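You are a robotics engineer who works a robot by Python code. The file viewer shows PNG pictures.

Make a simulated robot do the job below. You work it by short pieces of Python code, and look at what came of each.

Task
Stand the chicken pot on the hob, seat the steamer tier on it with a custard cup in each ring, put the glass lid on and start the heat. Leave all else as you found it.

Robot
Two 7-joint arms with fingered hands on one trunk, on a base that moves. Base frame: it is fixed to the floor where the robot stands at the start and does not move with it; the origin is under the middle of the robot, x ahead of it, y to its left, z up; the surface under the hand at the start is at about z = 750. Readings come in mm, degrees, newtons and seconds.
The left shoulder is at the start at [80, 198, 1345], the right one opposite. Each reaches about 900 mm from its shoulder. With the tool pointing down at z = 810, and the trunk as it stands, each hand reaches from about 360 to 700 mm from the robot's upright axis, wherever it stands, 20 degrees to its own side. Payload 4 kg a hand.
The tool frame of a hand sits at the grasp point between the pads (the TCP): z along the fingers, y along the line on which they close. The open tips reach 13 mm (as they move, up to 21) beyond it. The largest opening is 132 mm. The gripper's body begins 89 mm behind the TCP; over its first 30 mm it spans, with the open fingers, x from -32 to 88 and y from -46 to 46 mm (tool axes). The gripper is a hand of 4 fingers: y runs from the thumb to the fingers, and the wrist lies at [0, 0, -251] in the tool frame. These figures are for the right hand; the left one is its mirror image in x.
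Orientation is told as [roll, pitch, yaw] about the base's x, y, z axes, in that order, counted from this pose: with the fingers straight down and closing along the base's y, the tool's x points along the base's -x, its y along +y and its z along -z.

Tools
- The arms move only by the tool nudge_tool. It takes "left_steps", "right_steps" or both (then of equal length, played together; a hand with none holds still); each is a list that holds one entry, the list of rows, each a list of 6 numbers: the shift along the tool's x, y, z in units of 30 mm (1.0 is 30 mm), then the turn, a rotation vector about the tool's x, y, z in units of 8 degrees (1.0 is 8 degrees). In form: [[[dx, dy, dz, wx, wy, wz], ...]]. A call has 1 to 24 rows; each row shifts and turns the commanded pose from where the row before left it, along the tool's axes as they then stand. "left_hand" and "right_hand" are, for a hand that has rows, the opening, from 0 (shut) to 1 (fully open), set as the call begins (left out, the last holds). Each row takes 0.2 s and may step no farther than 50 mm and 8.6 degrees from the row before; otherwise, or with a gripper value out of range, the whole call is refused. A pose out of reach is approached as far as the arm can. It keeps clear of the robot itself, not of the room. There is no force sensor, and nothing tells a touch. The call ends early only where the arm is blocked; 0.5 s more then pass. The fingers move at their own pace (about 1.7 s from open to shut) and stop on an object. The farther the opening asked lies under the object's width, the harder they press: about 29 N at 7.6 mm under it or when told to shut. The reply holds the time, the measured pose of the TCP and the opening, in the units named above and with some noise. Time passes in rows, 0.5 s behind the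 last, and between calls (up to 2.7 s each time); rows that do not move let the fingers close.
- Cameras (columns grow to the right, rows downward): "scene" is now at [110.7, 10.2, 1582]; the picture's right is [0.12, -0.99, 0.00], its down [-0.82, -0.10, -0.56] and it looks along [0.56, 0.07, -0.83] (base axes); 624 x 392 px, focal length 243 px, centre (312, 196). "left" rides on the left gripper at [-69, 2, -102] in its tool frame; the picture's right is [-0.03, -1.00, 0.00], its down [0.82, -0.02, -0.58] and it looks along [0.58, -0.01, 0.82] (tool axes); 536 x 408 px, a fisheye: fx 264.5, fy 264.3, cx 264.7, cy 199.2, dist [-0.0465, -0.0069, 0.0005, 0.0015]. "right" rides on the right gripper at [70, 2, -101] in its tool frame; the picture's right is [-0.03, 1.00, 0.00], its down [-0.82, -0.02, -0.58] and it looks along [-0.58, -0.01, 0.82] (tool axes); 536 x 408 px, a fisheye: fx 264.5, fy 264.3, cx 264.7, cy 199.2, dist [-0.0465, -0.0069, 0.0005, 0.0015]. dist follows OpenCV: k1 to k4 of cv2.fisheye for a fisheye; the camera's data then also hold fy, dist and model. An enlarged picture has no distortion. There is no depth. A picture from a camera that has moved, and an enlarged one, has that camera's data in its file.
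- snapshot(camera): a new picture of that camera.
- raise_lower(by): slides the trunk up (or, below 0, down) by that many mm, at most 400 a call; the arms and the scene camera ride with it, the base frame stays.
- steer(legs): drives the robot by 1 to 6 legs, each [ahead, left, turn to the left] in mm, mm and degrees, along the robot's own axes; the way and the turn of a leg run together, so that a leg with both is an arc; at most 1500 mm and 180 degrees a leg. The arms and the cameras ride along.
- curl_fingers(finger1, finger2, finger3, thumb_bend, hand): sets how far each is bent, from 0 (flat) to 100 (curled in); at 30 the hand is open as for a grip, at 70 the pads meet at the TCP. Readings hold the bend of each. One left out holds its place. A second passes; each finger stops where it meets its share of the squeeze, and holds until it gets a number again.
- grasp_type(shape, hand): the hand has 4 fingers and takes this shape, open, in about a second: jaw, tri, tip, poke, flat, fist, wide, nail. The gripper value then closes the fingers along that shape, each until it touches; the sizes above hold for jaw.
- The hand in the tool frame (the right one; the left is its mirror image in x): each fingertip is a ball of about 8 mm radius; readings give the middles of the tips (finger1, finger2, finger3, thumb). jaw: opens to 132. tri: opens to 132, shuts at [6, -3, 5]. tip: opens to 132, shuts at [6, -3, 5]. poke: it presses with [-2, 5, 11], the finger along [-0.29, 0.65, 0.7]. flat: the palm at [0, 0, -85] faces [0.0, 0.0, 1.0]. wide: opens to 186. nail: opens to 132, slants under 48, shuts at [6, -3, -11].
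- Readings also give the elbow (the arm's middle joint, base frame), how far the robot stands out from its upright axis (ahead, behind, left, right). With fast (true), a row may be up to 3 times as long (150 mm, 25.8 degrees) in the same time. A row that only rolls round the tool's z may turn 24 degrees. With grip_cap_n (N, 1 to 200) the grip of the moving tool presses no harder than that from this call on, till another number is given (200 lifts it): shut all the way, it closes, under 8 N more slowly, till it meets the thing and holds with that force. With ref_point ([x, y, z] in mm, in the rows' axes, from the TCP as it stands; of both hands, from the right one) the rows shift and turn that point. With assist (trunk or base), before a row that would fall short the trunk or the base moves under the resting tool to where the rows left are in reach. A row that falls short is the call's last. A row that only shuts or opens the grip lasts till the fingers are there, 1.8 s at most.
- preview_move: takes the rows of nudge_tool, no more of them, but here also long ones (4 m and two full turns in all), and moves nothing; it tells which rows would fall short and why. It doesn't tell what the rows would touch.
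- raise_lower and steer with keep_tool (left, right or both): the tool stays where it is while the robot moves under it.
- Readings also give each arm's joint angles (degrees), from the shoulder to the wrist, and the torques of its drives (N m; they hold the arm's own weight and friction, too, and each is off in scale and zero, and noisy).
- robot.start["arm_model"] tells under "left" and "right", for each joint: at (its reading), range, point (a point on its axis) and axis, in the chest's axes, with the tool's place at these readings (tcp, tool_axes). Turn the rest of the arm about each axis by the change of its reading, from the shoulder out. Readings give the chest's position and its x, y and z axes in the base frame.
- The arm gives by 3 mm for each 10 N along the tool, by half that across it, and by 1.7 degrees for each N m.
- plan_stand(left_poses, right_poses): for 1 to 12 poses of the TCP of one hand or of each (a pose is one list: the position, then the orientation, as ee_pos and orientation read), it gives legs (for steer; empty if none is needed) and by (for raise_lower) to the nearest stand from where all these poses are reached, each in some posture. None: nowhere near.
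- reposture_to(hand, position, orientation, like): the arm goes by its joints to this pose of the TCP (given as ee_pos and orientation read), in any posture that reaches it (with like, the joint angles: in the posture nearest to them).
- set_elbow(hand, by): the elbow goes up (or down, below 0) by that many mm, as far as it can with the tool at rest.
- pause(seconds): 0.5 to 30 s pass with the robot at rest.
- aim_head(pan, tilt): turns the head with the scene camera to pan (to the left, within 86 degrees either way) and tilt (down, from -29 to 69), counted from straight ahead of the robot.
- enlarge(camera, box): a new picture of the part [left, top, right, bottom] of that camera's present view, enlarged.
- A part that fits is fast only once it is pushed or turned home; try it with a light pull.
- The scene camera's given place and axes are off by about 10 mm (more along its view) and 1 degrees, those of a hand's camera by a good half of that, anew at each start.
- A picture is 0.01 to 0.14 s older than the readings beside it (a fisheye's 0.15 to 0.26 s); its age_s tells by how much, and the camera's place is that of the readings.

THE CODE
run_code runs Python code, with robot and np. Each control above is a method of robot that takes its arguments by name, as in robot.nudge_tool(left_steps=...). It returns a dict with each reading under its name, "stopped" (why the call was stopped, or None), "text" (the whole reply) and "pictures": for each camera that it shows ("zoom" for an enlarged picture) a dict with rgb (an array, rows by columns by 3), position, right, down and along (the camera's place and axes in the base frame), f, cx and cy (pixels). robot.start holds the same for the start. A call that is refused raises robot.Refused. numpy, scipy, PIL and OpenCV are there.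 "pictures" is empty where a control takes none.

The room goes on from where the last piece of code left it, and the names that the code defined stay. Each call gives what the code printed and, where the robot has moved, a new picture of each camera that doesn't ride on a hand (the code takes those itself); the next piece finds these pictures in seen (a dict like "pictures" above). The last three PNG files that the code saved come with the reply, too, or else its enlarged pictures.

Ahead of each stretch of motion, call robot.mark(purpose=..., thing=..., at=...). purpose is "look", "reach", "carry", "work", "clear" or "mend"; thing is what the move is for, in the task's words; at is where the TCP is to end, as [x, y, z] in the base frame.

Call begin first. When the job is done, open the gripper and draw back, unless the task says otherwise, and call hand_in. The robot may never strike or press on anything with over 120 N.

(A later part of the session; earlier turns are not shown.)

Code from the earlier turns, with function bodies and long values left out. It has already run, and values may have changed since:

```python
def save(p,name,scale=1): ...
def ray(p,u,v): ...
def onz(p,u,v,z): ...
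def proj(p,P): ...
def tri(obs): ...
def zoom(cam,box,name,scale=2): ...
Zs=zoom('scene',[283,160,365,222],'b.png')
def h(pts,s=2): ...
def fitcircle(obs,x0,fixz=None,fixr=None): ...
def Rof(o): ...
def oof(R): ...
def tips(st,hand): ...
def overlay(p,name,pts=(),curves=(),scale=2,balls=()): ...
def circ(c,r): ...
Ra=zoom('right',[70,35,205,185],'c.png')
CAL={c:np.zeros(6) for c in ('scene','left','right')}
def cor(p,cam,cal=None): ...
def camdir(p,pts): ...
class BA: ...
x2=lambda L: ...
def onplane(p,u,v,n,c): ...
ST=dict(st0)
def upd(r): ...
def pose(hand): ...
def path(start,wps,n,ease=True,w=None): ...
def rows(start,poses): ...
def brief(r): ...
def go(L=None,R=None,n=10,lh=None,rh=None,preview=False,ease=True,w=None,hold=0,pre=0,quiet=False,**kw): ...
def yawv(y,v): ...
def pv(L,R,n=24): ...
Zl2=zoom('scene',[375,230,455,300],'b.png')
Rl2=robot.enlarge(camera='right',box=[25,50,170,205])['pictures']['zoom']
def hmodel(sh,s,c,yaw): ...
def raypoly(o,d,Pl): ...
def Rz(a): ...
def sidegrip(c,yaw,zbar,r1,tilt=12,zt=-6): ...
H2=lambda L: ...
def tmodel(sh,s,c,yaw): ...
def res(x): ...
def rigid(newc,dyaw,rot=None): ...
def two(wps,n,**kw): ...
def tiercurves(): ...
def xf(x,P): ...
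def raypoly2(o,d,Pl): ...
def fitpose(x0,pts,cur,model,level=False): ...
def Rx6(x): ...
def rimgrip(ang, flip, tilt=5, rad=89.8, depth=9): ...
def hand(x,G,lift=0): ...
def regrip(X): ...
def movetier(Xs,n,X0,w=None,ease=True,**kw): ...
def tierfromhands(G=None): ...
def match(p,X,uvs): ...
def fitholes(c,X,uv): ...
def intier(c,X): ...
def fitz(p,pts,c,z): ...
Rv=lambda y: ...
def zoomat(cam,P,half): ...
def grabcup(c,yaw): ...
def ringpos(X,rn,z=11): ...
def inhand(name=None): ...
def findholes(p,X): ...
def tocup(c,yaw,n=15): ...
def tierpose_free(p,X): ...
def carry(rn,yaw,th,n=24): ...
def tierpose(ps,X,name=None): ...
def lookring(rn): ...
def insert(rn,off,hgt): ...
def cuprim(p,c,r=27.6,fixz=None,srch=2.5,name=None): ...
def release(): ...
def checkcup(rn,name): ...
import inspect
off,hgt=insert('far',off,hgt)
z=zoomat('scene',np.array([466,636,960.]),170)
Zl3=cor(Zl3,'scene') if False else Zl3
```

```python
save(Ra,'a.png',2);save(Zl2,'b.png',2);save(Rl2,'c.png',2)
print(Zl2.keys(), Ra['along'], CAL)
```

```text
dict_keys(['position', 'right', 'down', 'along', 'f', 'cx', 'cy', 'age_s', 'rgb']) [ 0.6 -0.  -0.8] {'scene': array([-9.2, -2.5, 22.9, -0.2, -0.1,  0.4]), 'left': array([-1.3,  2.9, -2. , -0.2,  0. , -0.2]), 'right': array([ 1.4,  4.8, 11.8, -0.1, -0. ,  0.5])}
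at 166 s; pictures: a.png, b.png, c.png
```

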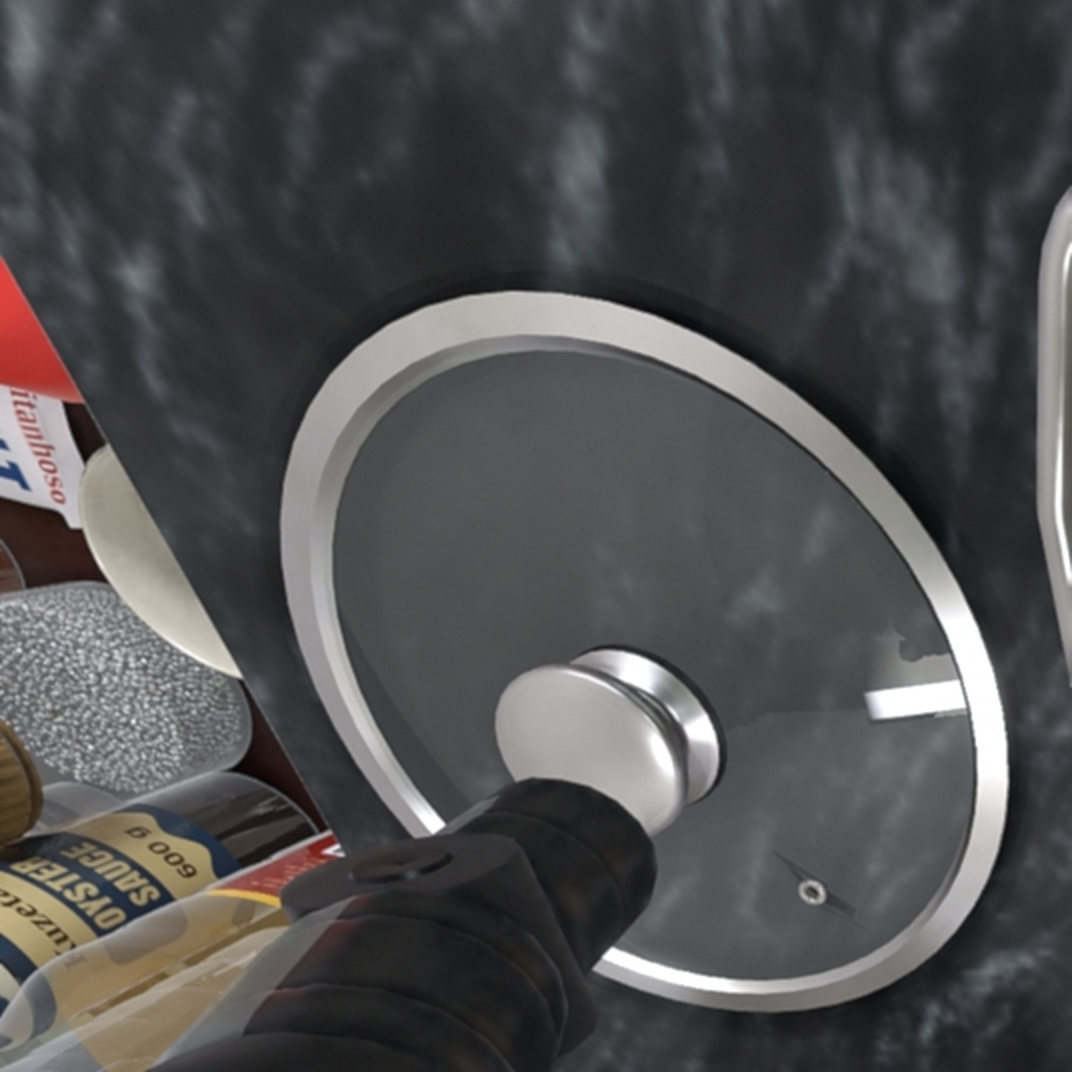

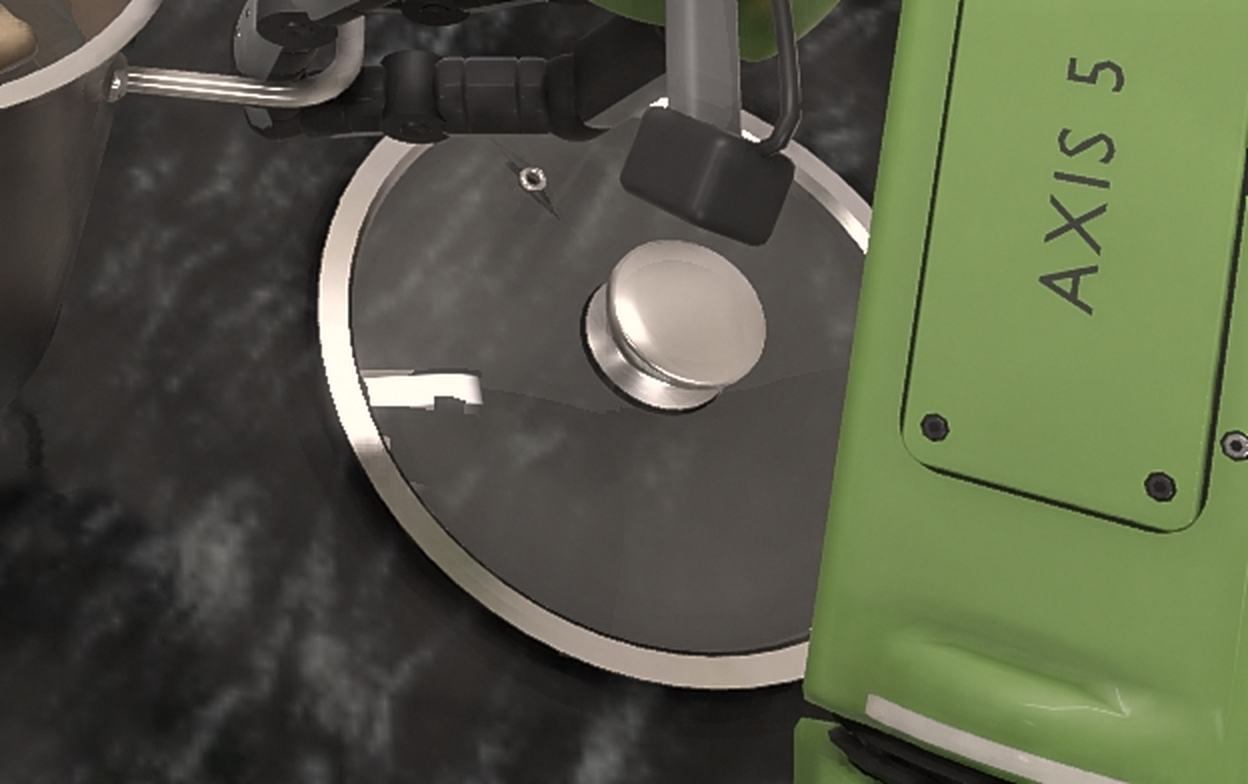

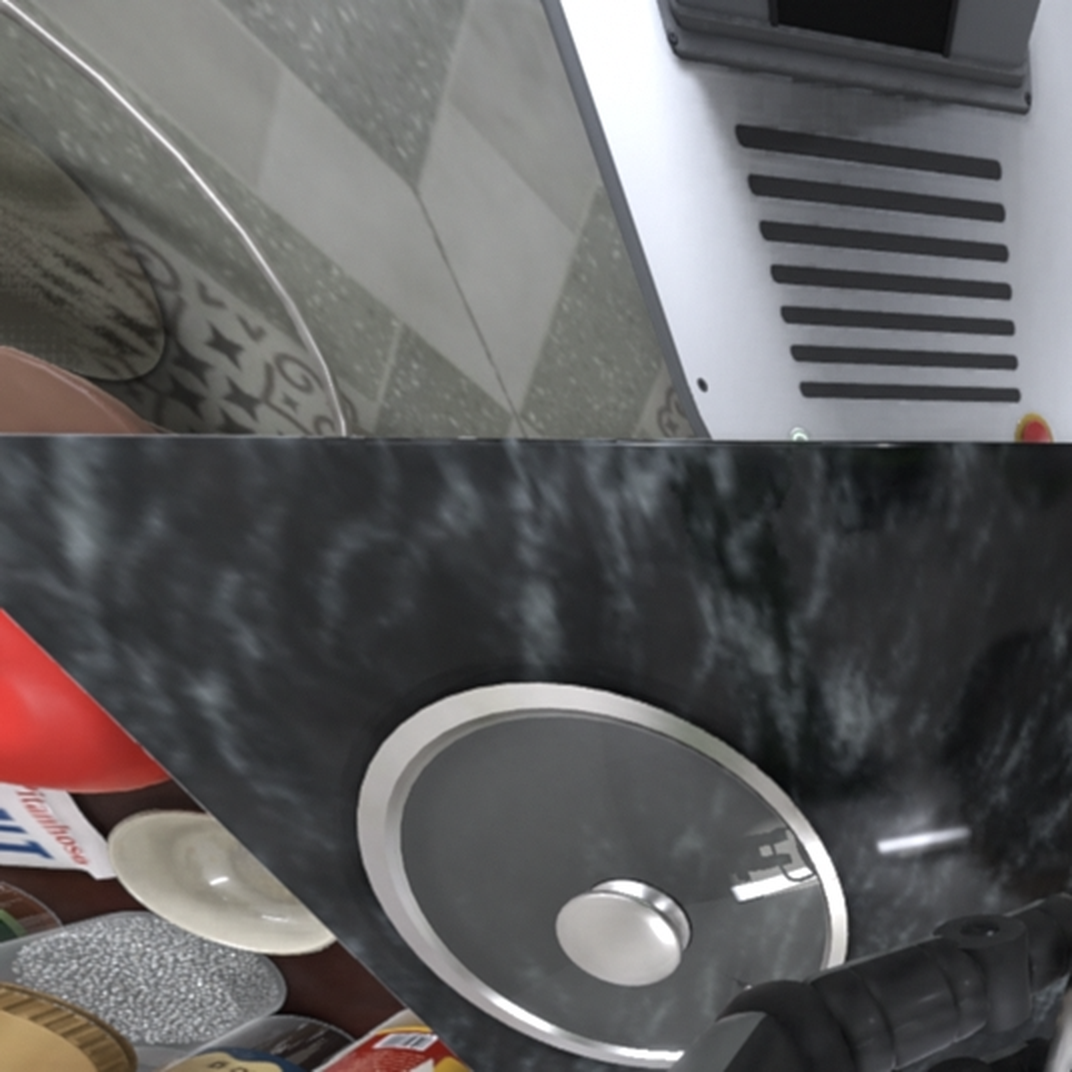

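```python
h2=lambda L:[((u+0.5)/2-0.5,(v+0.5)/2-0.5) for u,v in L]
V={'Zl3':(cor(Zl3,'scene'),[(560,116),(480,127),(420,175),(392,260),(405,345),(460,455),(560,560),(700,650),(860,688),(960,665),(1015,600),(1028,540),(1000,420),(940,325),(830,220),(700,148)],
   [(765,290),(730,299),(714,330),(725,372),(770,410),(830,426),(868,412),(878,385),(865,345),(820,303)],[(695,310),(668,322),(658,348),(672,385),(715,420),(770,438),(800,430)]),
'Zl2':(cor(Zl2,'scene'),[(385,140),(335,215),(318,300),(335,405),(400,525),(500,620),(620,675),(720,690),(800,681),(865,208),(660,100)],[(670,240),(630,254),(607,297),(620,345),(660,378),(705,387),(748,371),(766,328),(750,280),(712,249)],[(600,283),(581,322),(592,365),(630,400),(675,412),(715,400)]),
'Rl2':(cor(Rl2,'right'),[(535,683),(440,700),(378,755),(357,825),(385,915),(460,995),(560,1050),(650,1068),(847,935),(835,870),(770,780),(650,705)],[(605,891),(570,902),(556,930),(575,965),(630,985),(668,975),(682,948),(665,912),(635,895)],[(625,879),(665,890),(690,920),(689,945)])}
for n,(p,a,b,c) in V.items():
    rim,e1=fitcircle([(p,h2(a))],[388,-289,760,94.3],fixz=760)
    out=[n,rim.round(1),round(e1,2)]
    for pts,z0 in((b,800),(c,780)):
        best=min(((fitcircle([(p,h2(pts))],[388,-289,z,22],fixz=z)) for z in np.arange(z0-20,z0+25,1.0)),key=lambda s:np.linalg.norm(s[0][:2]-rim[:2]))
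        out+=[best[0].round(1),round(best[1],2)]
    print(*out)
for k in(1,2,3):
    print(fitcircle([(v[0],h2(v[k])) for v in V.values()],[388,-289,780,40]))
```

```text
Zl3 [ 384.5 -292.3  760.    96.4] 1.17 [ 384.9 -291.8  798.    23.6] 1.46 [ 385.  -292.2  773.    21.6] 0.57
Zl2 [ 386.5 -290.3  760.    94. ] 1.36 [ 387.  -289.9  803.    22.2] 0.56 [ 387.2 -289.9  779.    21.8] 0.21
Rl2 [ 389.1 -288.3  760.    93.8] 0.3 [ 388.9 -288.5  796.    22.1] 0.57 [ 389.3 -288.2  770.    20.6] 0.17
(array([ 386.3, -289.8,  761. ,   94.3]), 2.2692222554043266)
(array([ 386.6, -288.8,  801. ,   22.6]), 2.007274910392698)
(array([ 385.7, -288.5,  777.8,   21.5]), 1.6241376959740792)
at 166 s; pictures: none, as the robot has not moved
```

```python
print({k:ST[k] for k in ST if k not in('pictures','text')})
for yaw in(0,-20):
    r=robot.plan_stand(right_poses=[[387,-289,790,0,0,yaw],[387,-289,880,0,0,yaw]]);print(r['text'][:600])
am=robot.start['arm_model']['right'];print(am)
```

```text
{'stopped': None, 't': 166.4, 'left_ee_pos': [478.3, 841.1, 1061.1], 'left_orientation': [-4.4, -0.4, -43.6], 'left_finger_gap': 30.6, 'left_shape': 'jaw', 'left_bend': [61.0, 61.0, 60.0, 61.0], 'left_fingertips': [[-18.5, 24.2, 4.8], [17.6, 23.1, 5.1], [18.4, -23.3, 6.1], [-17.8, -24.1, 4.9]], 'left_joint angles': [15.3, -0.9, 74.6, 36.3, 64.3, -149.7, 93.3], 'left_joint torques': [0.07, 13.75, 12.42, 6.0, 0.13, 0.15, -0.07], 'left_elbow': [196.9, 775.9, 1243.5], 'right_ee_pos': [511.7, 636.1, 1044.4], 'right_orientation': [0.3, -0.4, -2.3], 'right_finger_gap': 45.8, 'right_shape': 'jaw', 'right_bend': [56.0, 56.0, 56.0, 56.0], 'right_fingertips': [[17.6, 31.2, 5.4], [-17.9, 31.2, 4.8], [-17.3, -30.3, 6.2], [18.7, -30.8, 4.9]], 'right_joint angles': [-32.3, 31.5, 32.2, 44.4, 128.4, 136.8, 73.2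], 'right_joint torques': [-0.03, 19.6, 13.1, 5.49, -0.02, 0.02, -0.01], 'right_elbow': [254.0, 469.9, 1237.6], 'trunk travel left (down, up)': [-829.0, 11.0], 'robot x, y, heading': [-41.6, 532.2, 0.2], 'stands out': [606.0, 275.0, 384.0, 290.0], 'chest position': [-39.3, 532.7, 1422.1], 'chest axes': [[1.0, 0.0056, -0.0027], [-0.0056, 1.0, -0.0012], [0.0027, 0.0013, 1.0]], 'head pan, tilt': [7.1, 55.9], 'arm_model': {'left': {'at': [8.16, -37.22, 66.85, 80.16, 55.15, -141.63, 137.0], 'range': [[-107.0, 107.0], [-66.0, 124.0], [-26.0, 95.0], [2.0, 147.0], [-164.0, 164.0], [-164.0, 164.0], [-172.0, 172.0]], 'point': [[78.4, 197.2, 100.3], [78.6, 197.3, 0.3], [-21.9, 182.9, -133.6], [91.5, 199.1, -261.6], [194.5, 213.9, -262.4], [387.7, 241.6, -191.9], [387.8, 241.6, -261.9]], 'axis': [[-0.0011, -0.0002, 1.0], [0.1419, -0.9899, -0.0001], [0.1419, -0.9899, -0.0001], [0.1419, -0.9899, -0.0001], [-0.9311, -0.1334, -0.3396], [-0.6343, -0.5908, 0.4985], [-0.0018, -0.0008, 1.0]], 'slides': [False, False, False, False, False, False, False], 'tcp': [388.1, 241.8, -443.3], 'tool_axes': [[-1.0, 0.0002, -0.0018], [0.0002, 1.0, 0.0008], [0.0018, 0.0008, -1.0]]}, 'right': {'at': [-17.03, -43.08, 82.32, 78.81, 105.82, 163.87, 32.85], 'range': [[-107.0, 107.0], [-66.0, 124.0], [-26.0, 95.0], [2.0, 147.0], [-164.0, 164.0], [-164.0, 164.0], [-172.0, 172.0]], 'point': [[78.4, -197.8, 100.2], [78.6, -197.8, 0.2], [-31.0, -231.4, -122.6], [97.4, -192.1, -229.7], [196.0, -161.9, -215.5], [370.9, -108.3, -117.7], [371.0, -108.3, -187.7]], 'axis': [[0.0011, 0.0002, -1.0], [0.2928, -0.9562, 0.0001], [0.2928, -0.9562, 0.0001], [0.2928, -0.9562, 0.0001], [0.8433, 0.2583, 0.4712], [0.7281, 0.4698, -0.4991], [0.0012, 0.0003, -1.0]], 'slides': [False, False, False, False, False, False, False], 'tcp':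 [371.3, -108.2, -369.1], 'tool_axes': [[-1.0, 0.0, -0.0012], [0.0, 1.0, 0.0003], [0.0012, 0.0003, -1.0]]}}, "left joints allow a turn about the tool's z of": [270.0, -90.0], "right joints allow a turn about the tool's z of": [100.0, -260.0], 'taken': ''}
legs: [[75.0, -225.0, 0.0]]
by: -200.0
legs: [[75.0, -225.0, 0.0]]
by: -200.0
{'at': [-17.03, -43.08, 82.32, 78.81, 105.82, 163.87, 32.85], 'range': [[-107.0, 107.0], [-66.0, 124.0], [-26.0, 95.0], [2.0, 147.0], [-164.0, 164.0], [-164.0, 164.0], [-172.0, 172.0]], 'point': [[78.4, -197.8, 100.2], [78.6, -197.8, 0.2], [-31.0, -231.4, -122.6], [97.4, -192.1, -229.7], [196.0, -161.9, -215.5], [370.9, -108.3, -117.7], [371.0, -108.3, -187.7]], 'axis': [[0.0011, 0.0002, -1.0], [0.2928, -0.9562, 0.0001], [0.2928, -0.9562, 0.0001], [0.2928, -0.9562, 0.0001], [0.8433, 0.2583, 0.4712], [0.7281, 0.4698, -0.4991], [0.0012, 0.0003, -1.0]], 'slides': [False, False, False, False, False, False, False], 'tcp': [371.3, -108.2, -369.1], 'tool_axes': [[-1.0, 0.0, -0.0012], [0.0, 1.0, 0.0003], [0.0012, 0.0003, -1.0]]}
at 166 s; pictures: scene
```

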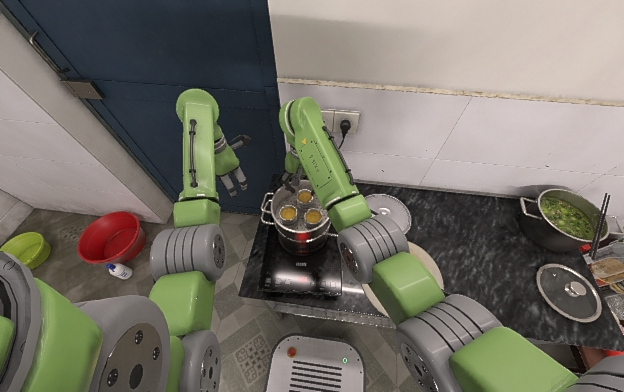

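```python
for yb in(100,150,200):
  for yaw in(-2,-25):
    d=np.array([0,532-yb,0])
    W=[(np.array([470,-120,960])+d,Rv(yaw)),(np.array([387,-289,870])+d,Rv(yaw)),(np.array([387,-289,785])+d,Rv(yaw))]
    s=pose('right');t=robot.preview_move(right_steps=[rows(s,path(s,W,20,True,None))])['text']
    print(yb,yaw,t[:350])
```

```text
100 -2 every row is in reach
right fingertips at the last pose, as now bent (base frame): [[371.0, 174.0, 781.0], [407.0, 173.0, 781.0], [405.0, 111.0, 780.0], [369.0, 112.0, 781.0]]
100 -25 every row is in reach
right fingertips at the last pose, as now bent (base frame): [[384.0, 178.0, 781.0], [417.0, 163.0, 781.0], [391.0, 107.0, 780.0], [358.0, 122.0, 781.0]]
150 -2 every row is in reach
right fingertips at the last pose, as now bent (base frame): [[371.0, 124.0, 781.0], [407.0, 123.0, 781.0], [405.0, 61.0, 780.0], [369.0, 62.0, 781.0]]
150 -25 every row is in reach
right fingertips at the last pose, as now bent (base frame): [[384.0, 128.0, 781.0], [417.0, 113.0, 781.0], [391.0, 57.0, 780.0], [358.0, 72.0, 781.0]]
200 -2 every row is in reach
right fingertips at the last pose, as now bent (base frame): [[371.0, 74.0, 781.0], [407.0, 73.0, 781.0], [405.0, 11.0, 780.0], [369.0, 12.0, 781.0]]
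200 -25 every row is in reach
right fingertips at the last pose, as now bent (base frame): [[384.0, 78.0, 781.0], [417.0, 63.0, 781.0], [391.0, 7.0, 780.0], [358.0, 22.0, 781.0]]
at 166 s; pictures: scene
```

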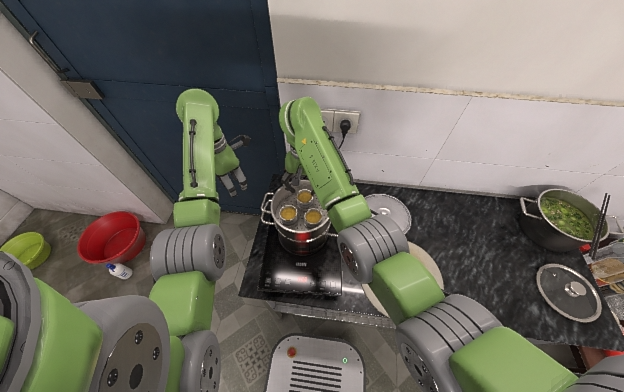

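```python
robot.mark(purpose='reach',thing='glass lid',at=[387,-289,788])
r=upd(robot.steer(legs=[[0,-395,0]]));brief(r)
print(ST['robot x, y, heading'],ST['chest position'])
Zl4=zoomat('scene',np.array([387,-289,780.]),60)
overlay(Zl4,'a.png',curves=[circ(np.array([387,-289,760.]),94.3),circ(np.array([387,-289,800.]),22.3)])
```

```text
t 169.5 stopped None
left [479.5, 440.7, 1061.1] [-4.3, -0.2, -43.9] gap 30.6 q [15.2, -1.0, 74.7, 36.3, 64.3, -149.7, 93.4] tq [0.75, 14.03, 12.28, 6.15, 0.08, 0.18, -0.09]
right [514.8, 236.8, 1043.6] [0.2, -0.3, -2.3] gap 45.2 q [-32.3, 31.8, 32.0, 44.0, 128.2, 136.9, 73.2] tq [-0.34, 19.54, 13.33, 5.54, 0.11, -0.03, 0.01]
base [-39.9, 134.0, 0.3] chest [-37.4, 133.6, 1422.5]
[-39.9, 134.0, 0.3] [-37.4, 133.6, 1422.5]
at 169 s; pictures: scene, a.png
```

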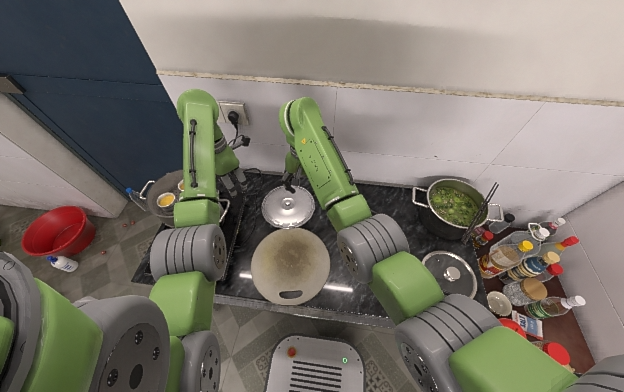

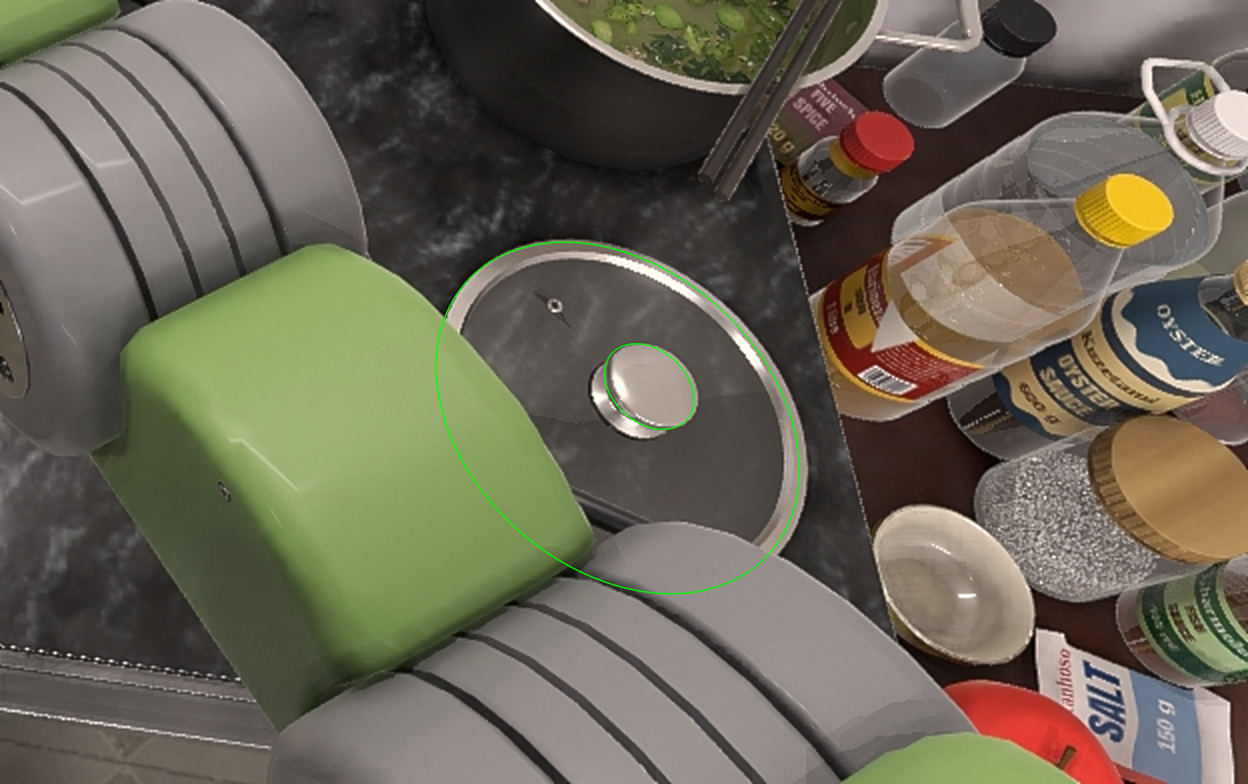

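```python
for z in(860,890,920): print(z,onz(Zl4,357,95,z),onz(Zl4,560,105,z))
print(tri([(Zl4,*h2([(722,196)])[0]),(cor(Zl3,'scene'),*h2([(952,68)])[0])]))
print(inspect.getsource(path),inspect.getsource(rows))
```

```text
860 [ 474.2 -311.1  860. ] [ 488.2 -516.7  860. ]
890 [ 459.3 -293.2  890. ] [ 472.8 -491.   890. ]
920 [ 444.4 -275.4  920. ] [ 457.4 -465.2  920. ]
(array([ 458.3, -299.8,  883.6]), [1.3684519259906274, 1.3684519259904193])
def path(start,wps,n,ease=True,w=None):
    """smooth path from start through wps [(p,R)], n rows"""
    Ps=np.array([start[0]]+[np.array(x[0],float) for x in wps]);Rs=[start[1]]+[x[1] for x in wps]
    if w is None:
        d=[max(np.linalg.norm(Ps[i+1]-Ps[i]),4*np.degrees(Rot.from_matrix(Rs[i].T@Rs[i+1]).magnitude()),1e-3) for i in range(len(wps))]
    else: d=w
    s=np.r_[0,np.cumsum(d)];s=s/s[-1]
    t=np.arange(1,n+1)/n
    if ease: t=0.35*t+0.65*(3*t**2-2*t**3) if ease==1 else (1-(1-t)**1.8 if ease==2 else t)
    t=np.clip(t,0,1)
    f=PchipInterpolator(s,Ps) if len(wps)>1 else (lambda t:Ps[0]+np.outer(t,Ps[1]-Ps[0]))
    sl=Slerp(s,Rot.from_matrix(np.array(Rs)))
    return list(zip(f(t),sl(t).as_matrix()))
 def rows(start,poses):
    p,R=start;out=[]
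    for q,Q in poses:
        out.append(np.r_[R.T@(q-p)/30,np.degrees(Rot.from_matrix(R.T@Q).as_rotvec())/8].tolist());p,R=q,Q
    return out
at 169 s; pictures: none, as the robot has not moved
```

```python
Q=Rv(-5)
W=[(np.array([440,20,965]),Rv(-3)),(np.array([385,-215,880]),Q),(np.array([385,-289,842]),Q)]
print(pv(None,W) if False else '')
s=pose('right');rw=[rows(s,path(s,W,18,True,None))];print(max(np.linalg.norm(x[:3])*30 for x in rw[0]),robot.preview_move(right_steps=rw)['text'][:100])
robot.mark(purpose='reach',thing='glass lid',at=[387,-289,792])
r=go(R=W,n=18,rh=0.5)
Zk=zoomat('right',np.array([387,-289,795.]),80)
overlay(Zk,'a.png',curves=[circ(np.array([387,-289,760.]),94.3),circ(np.array([387,-289,800.]),22.3)])
Zk2=cor(robot.snapshot(camera='right')['pictures']['right'],'right')
overlay(Zk2,'b.png',curves=[circ(np.array([387,-289,760.]),94.3),circ(np.array([387,-289,800.]),22.3)])
```

```text
43.31884823973474 every row is in reach
right fingertips at the last pose, as now bent (base frame): [[369.0, -255.0, 
t 174.2 stopped None
left [479.5, 441.2, 1061.0] [-4.3, -0.4, -43.6] gap 30.6 q [15.3, -0.7, 74.5, 36.2, 64.3, -149.6, 93.3] tq [0.23, 13.5, 13.02, 5.81, 0.14, 0.09, -0.08]
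right [385.8, -288.9, 842.8] [-0.1, -0.1, -4.7] gap 65.8 q [33.5, -3.2, 32.1, 62.1, 144.1, 110.7, 25.6] tq [0.43, 10.81, 11.52, 6.0, -0.07, 0.08, -0.09]
base [-39.9, 134.0, 0.3] chest [-37.9, 134.0, 1423.1]
["right joints allow a turn about the tool's z of: [140.0, -200.0]"]
at 174 s; pictures: scene, a.png, b.png
```

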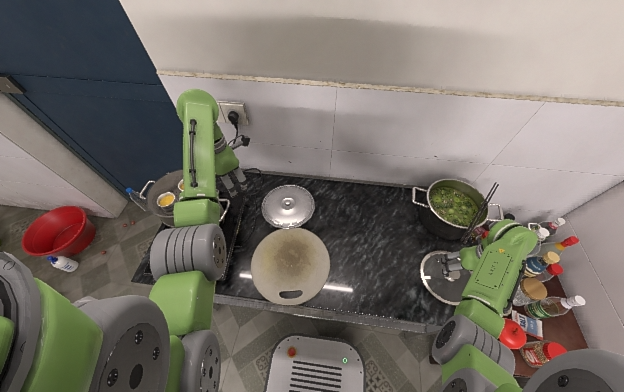

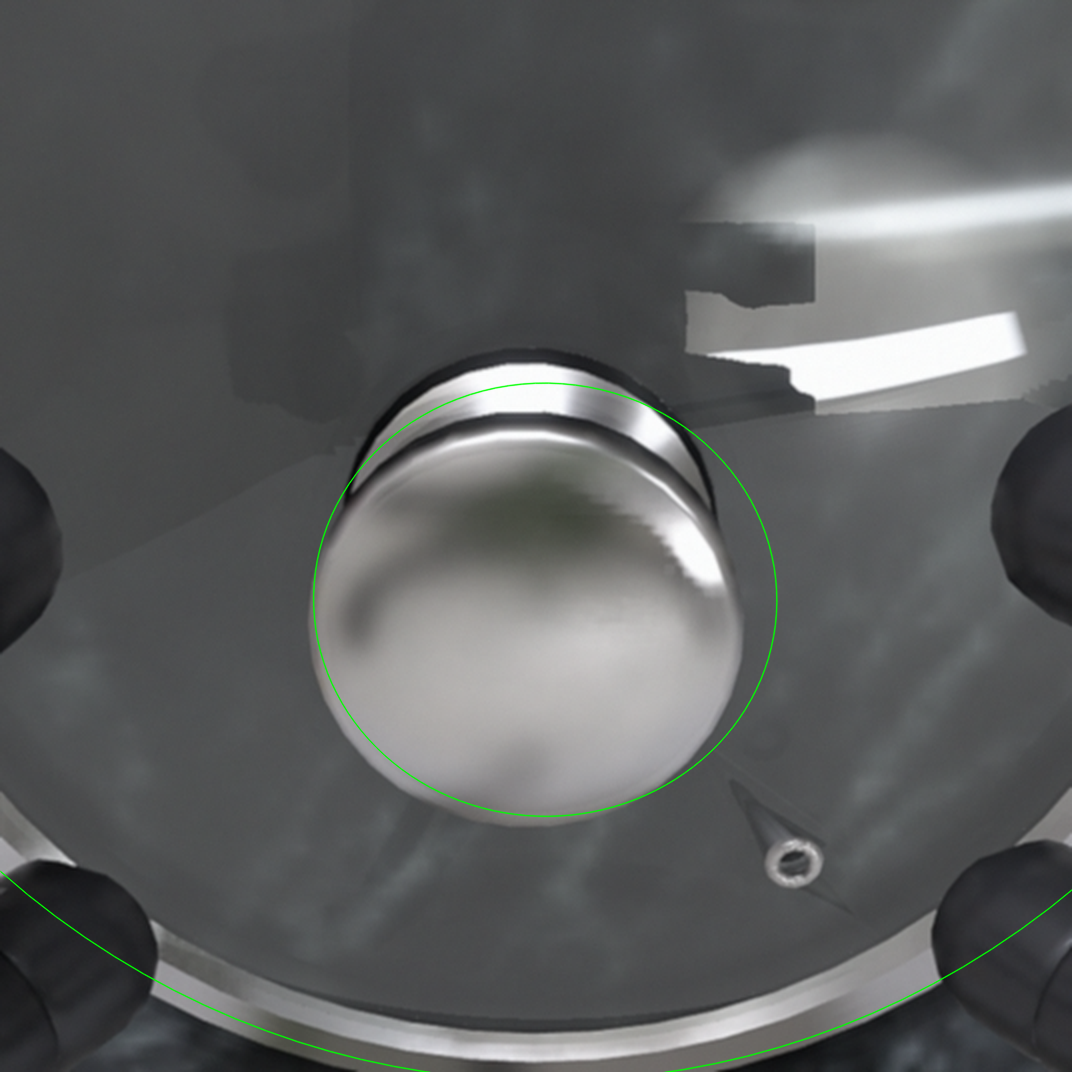

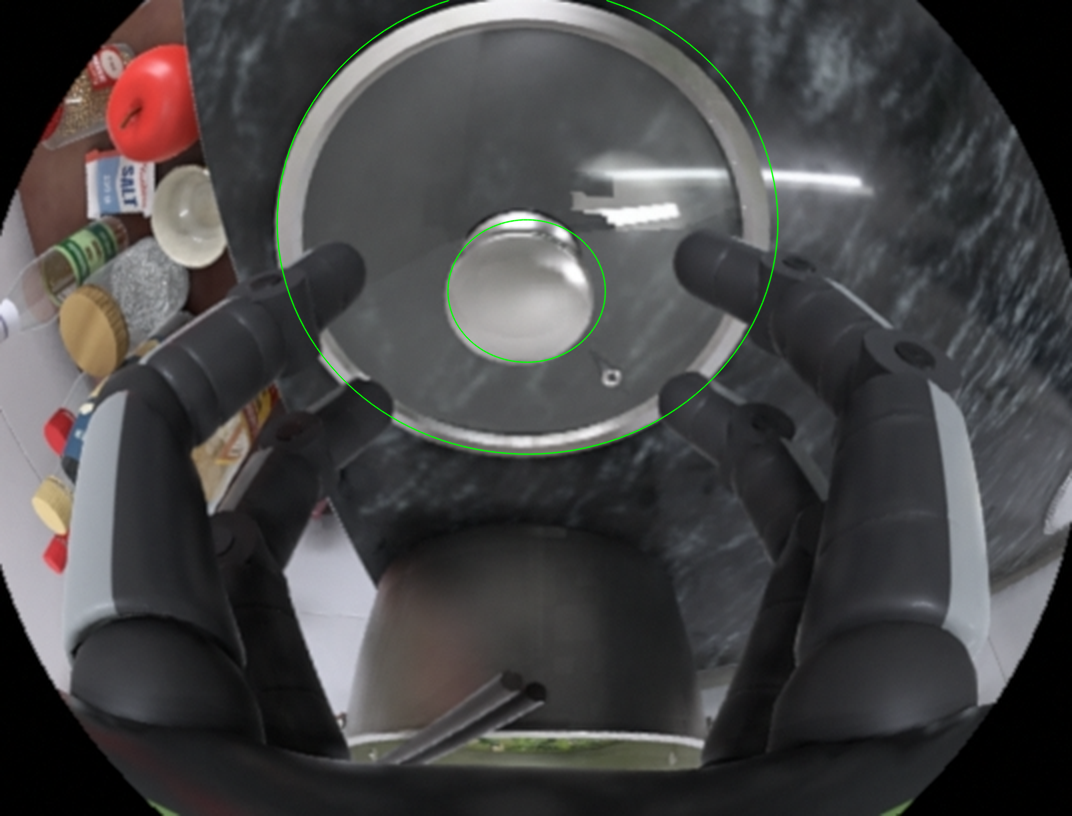

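```python
rimp=[(400,21),(320,95),(277,215),(284,285),(440,446),(530,455),(620,440),(750,318),(772,210),(735,100),(650,24)]
for z in(757,760,763): print(fitcircle([(Zk2,h2(rimp))],[387,-289,760,94],fixz=z))
head=[(525,412),(430,435),(345,510),(309,620),(335,725),(430,805),(530,826),(640,798),(720,720),(742,625),(715,520),(630,440)]
foot=[(525,347),(440,367),(375,420),(347,490),(620,370),(685,425),(716,500)]
for z in(792,796,800,804): print('head',fitcircle([(Zk,h2(head))],[387,-289,760,22],fixz=z))
for z in(770,774,778): print('foot',fitcircle([(Zk,h2(foot))],[387,-289,760,22],fixz=z))
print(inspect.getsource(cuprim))
# side view from the left hand camera
Zs=zoomat('left',np.array([387,-289,785.]),30);overlay(Zs,'a.png',curves=[circ(np.array([387,-289,760.]),94.3),circ(np.array([387,-289,800.]),22.3)])
Zs2=zoomat('scene',np.array([387,-289,785.]),32);overlay(Zs2,'b.png')
```

```text
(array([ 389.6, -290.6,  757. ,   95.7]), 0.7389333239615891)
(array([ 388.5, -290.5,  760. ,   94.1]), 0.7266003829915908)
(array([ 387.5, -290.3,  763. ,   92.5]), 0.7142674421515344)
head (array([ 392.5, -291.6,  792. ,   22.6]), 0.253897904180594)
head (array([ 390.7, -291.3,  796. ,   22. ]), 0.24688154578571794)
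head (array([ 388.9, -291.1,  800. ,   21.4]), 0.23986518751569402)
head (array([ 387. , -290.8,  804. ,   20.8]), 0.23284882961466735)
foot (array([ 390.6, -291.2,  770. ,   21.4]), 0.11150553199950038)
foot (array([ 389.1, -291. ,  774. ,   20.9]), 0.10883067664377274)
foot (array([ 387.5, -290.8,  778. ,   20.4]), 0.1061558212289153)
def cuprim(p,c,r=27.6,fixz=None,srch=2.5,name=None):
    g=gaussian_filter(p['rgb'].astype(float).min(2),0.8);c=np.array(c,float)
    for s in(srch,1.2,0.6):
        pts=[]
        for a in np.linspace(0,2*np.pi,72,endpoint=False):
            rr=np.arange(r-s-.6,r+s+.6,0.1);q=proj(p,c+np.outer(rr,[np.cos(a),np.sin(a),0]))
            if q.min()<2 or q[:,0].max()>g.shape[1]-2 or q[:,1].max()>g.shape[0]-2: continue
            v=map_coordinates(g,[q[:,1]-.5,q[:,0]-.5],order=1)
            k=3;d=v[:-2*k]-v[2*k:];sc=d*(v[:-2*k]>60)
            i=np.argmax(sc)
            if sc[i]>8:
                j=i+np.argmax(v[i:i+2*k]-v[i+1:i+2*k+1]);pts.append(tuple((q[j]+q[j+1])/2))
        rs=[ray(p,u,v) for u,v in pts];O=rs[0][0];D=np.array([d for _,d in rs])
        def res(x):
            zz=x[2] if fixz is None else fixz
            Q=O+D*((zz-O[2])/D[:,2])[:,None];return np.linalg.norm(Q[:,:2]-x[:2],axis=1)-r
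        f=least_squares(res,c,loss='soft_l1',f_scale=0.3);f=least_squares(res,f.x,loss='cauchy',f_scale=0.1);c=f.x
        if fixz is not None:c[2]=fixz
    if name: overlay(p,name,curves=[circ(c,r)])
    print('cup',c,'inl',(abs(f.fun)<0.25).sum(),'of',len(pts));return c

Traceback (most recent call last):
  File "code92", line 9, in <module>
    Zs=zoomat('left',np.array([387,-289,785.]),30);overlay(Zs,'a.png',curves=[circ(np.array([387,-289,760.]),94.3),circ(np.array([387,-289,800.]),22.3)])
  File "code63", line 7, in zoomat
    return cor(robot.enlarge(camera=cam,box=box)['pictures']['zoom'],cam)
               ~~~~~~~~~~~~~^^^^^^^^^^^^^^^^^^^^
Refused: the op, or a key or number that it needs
at 174 s; pictures: none, as the robot has not moved
```

```python
c=np.array([388.3,-290.7,793.0])
go(R=[(c+[0,0,16],Q),(c,Q)],n=4,quiet=True)
print(ST['right_ee_pos'])
r=upd(robot.nudge_tool(right_steps=[[[0]*6]],right_hand=0,grip_cap_n=25))
print(ST['right_ee_pos'],ST['right_orientation'],ST['right_finger_gap'],ST['right_fingertips'],r['stopped'])
Zg=zoomat('right',np.array([388,-290.6,795.]),100)
overlay(Zg,'a.png',curves=[circ(np.array([388.5,-290.6,800.5]),21.3)])
Zg2=cor(robot.snapshot(camera='right')['pictures']['right'],'right')
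overlay(Zg2,'b.png',curves=[circ(np.array([388.5,-290.6,760.]),94.2)])
Zs2=zoomat('scene',np.array([387,-289,785.]),32);overlay(Zs2,'c.png')
```

```text
[386.7, -289.4, 792.3]
[386.1, -289.4, 792.8] [-0.1, 0.0, -5.2] 6.9 [[17.7, 5.3, 3.9], [-17.3, 18.1, 4.2], [-18.5, -17.2, 4.0], [18.0, -5.4, 3.8]] None
at 179 s; pictures: scene, a.png, b.png, c.png
```

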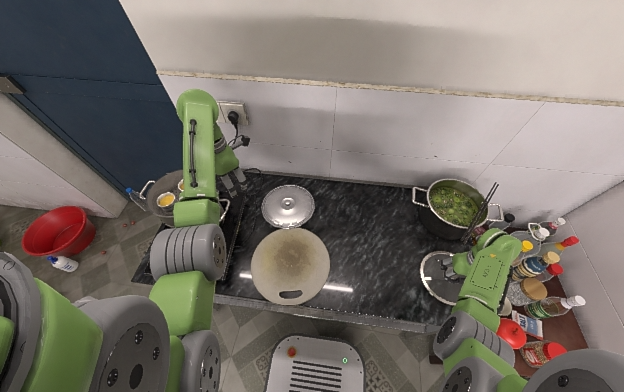

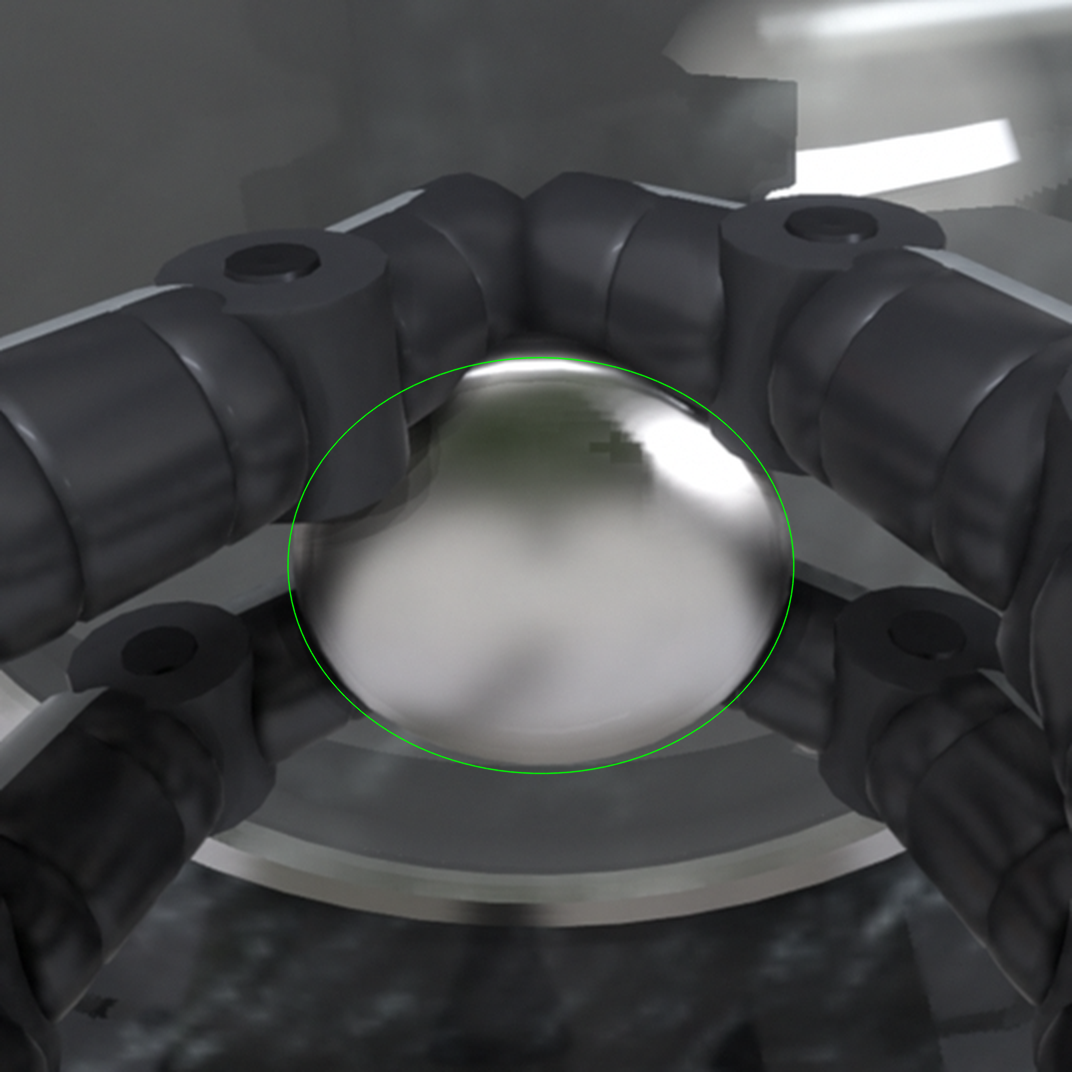

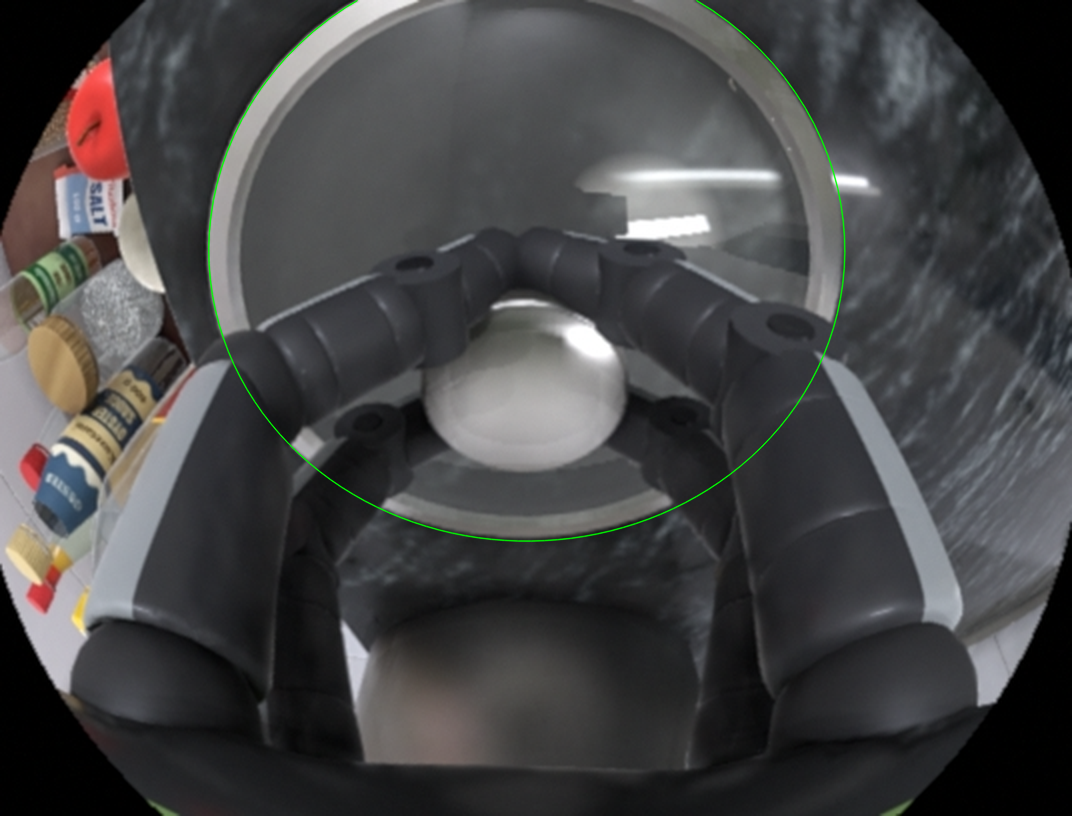

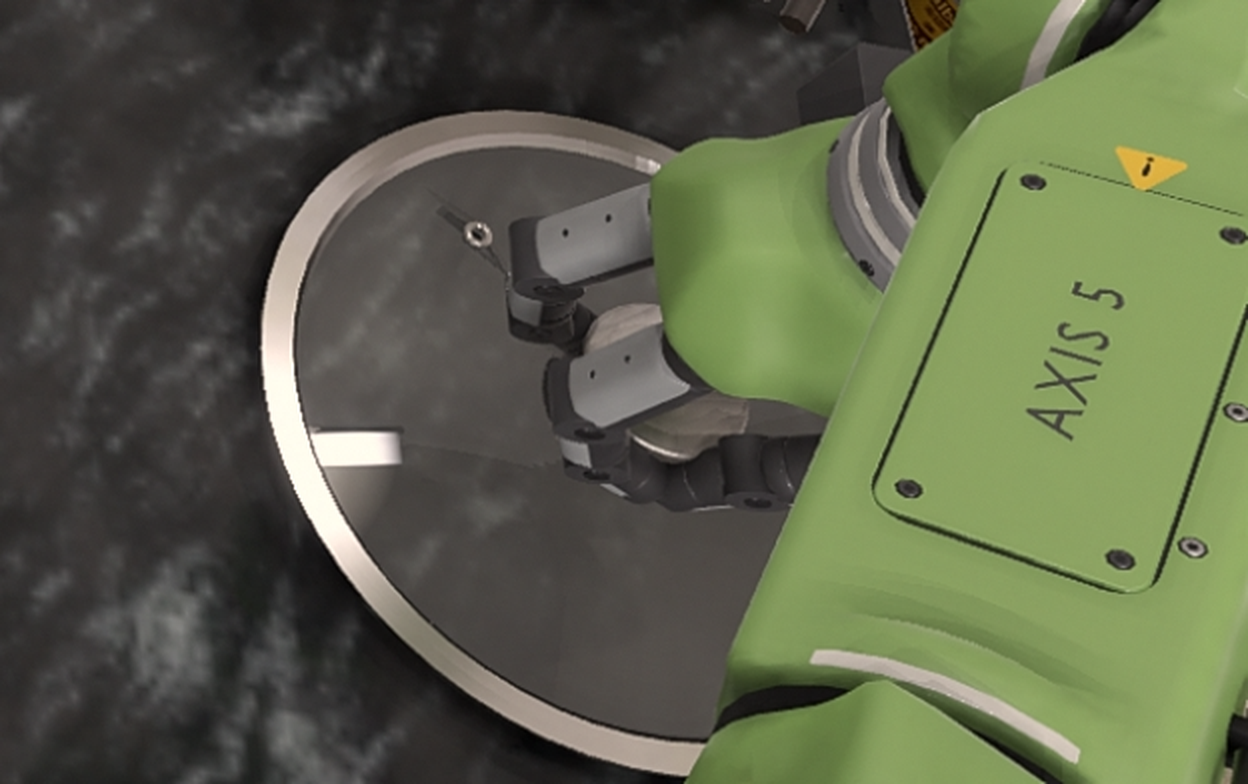

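```python
robot.mark(purpose='carry',thing='glass lid',at=[466,637,1050])
p,R=pose('right')
go(R=[(p+[0,0,14],Q),(p+[-4,12,32],Q)],n=5,quiet=True)
print(ST['right_ee_pos'],ST['right_orientation'],ST['right_finger_gap'],ST['right_fingertips'])
p,R=pose('right')
LH=np.array([-2.3,-1,32.8])
Zg2=cor(robot.snapshot(camera='right')['pictures']['right'],'right')
overlay(Zg2,'a.png',curves=[circ(p+R@LH,94.2)])
Zs2=zoomat('scene',p+R@LH,42);overlay(Zs2,'b.png',curves=[circ(p+R@LH,94.2)])
```

```text
[382.4, -277.4, 824.9] [0.4, 0.3, -5.3] 6.9 [[17.7, 5.3, 3.9], [-17.8, 16.9, 4.0], [-18.5, -17.2, 4.0], [19.3, -5.1, 4.2]]
at 181 s; pictures: scene, a.png, b.png
```

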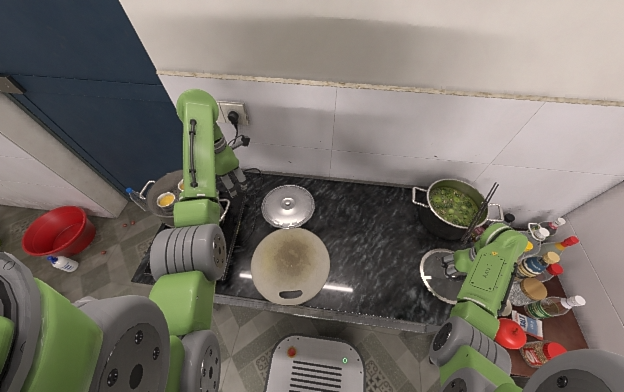

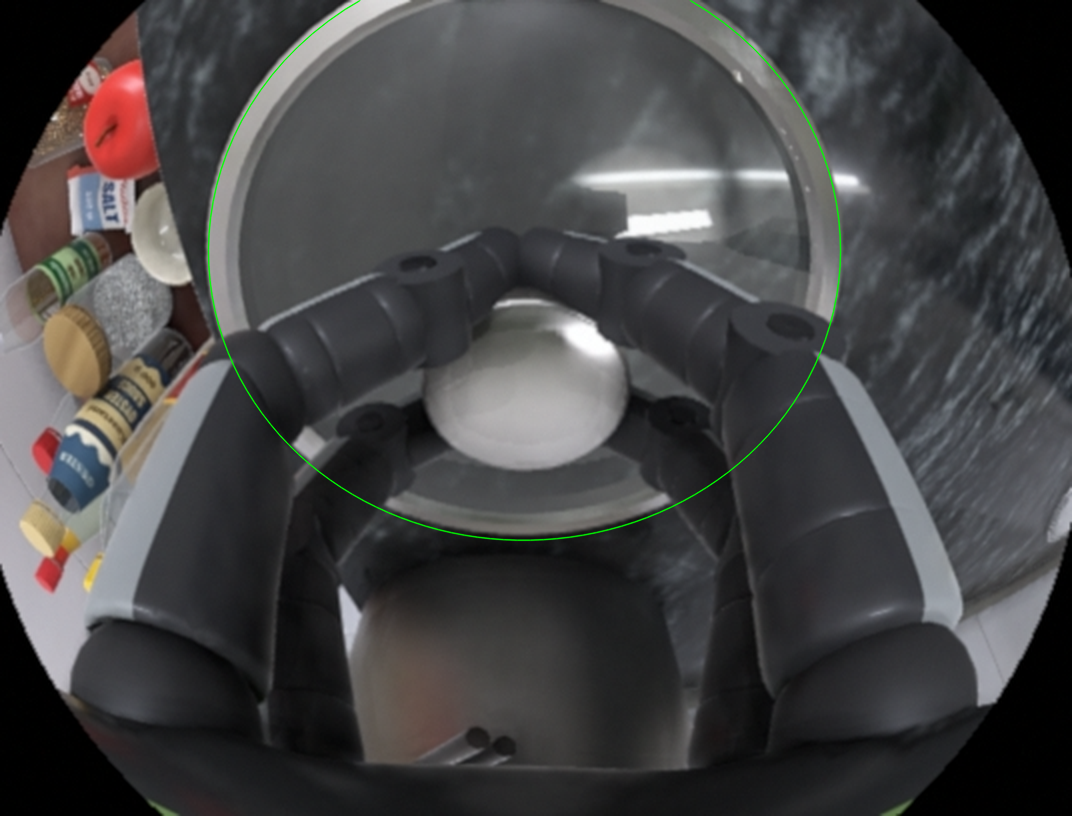

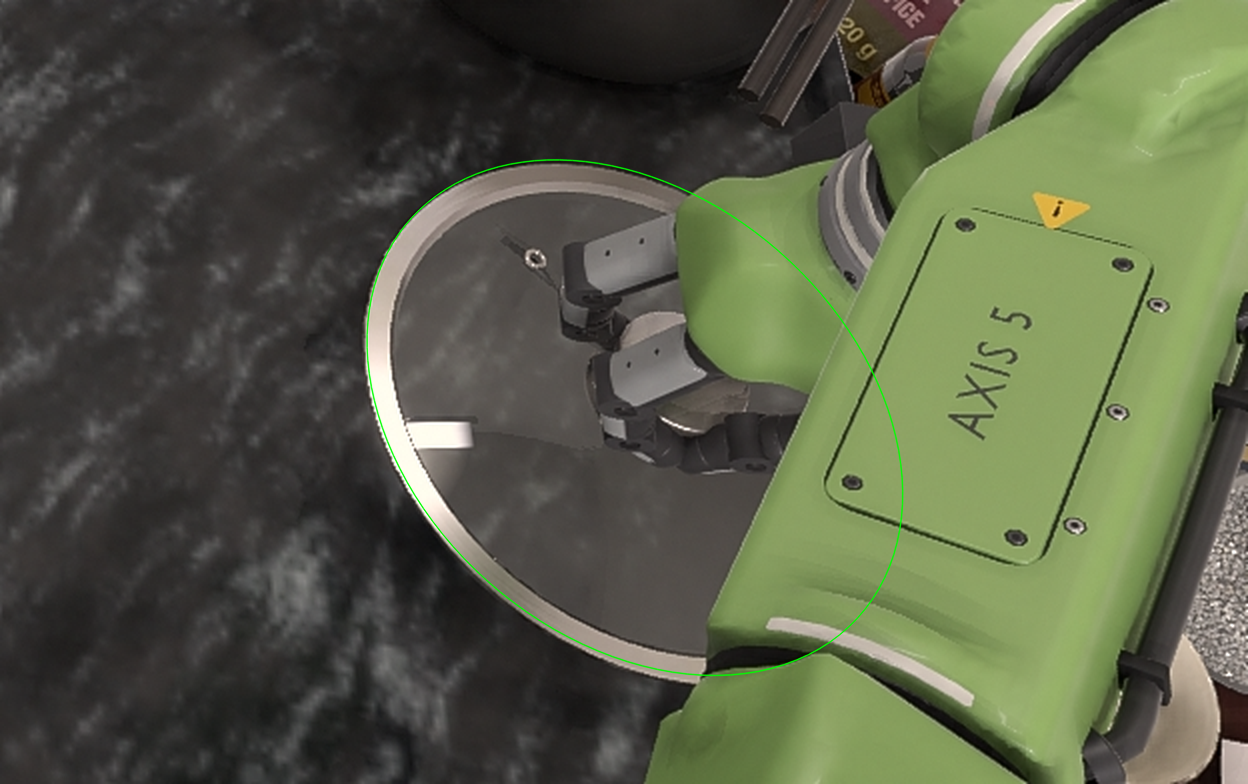

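```python
s=pose('right')
for xb,yb in((-41,532),(-41,560),(-70,532)):
    d=np.array([-39.9-xb,134-yb,0])
    for yaw in(-5,30):
        W=[(np.array([385,-150,855.]),Q),(np.array([455,10,985.]),Q),(np.array([466,637,1075.])+d,Q),(np.array([466,637,1044.])+d,Q),(np.array([466,637,1085.])+d,Q),(np.array([420,440,1050.])+d,Rv(yaw)),(np.array([305,520,880.])+d,Rv(yaw)),(np.array([292,547,820.])+d,Rv(yaw))]
        rw=rows(s,W)
        t=robot.preview_move(right_steps=[rw])['text'];print(xb,yb,yaw,t[:420].split('right fingertips')[0])
```

```text
-41 532 -5 every row is in reach

-41 532 30 every row is in reach

-41 560 -5 every row is in reach

-41 560 30 every row is in reach

-70 532 -5 every row is in reach

-70 532 30 every row is in reach
at 181 s; pictures: scene
```

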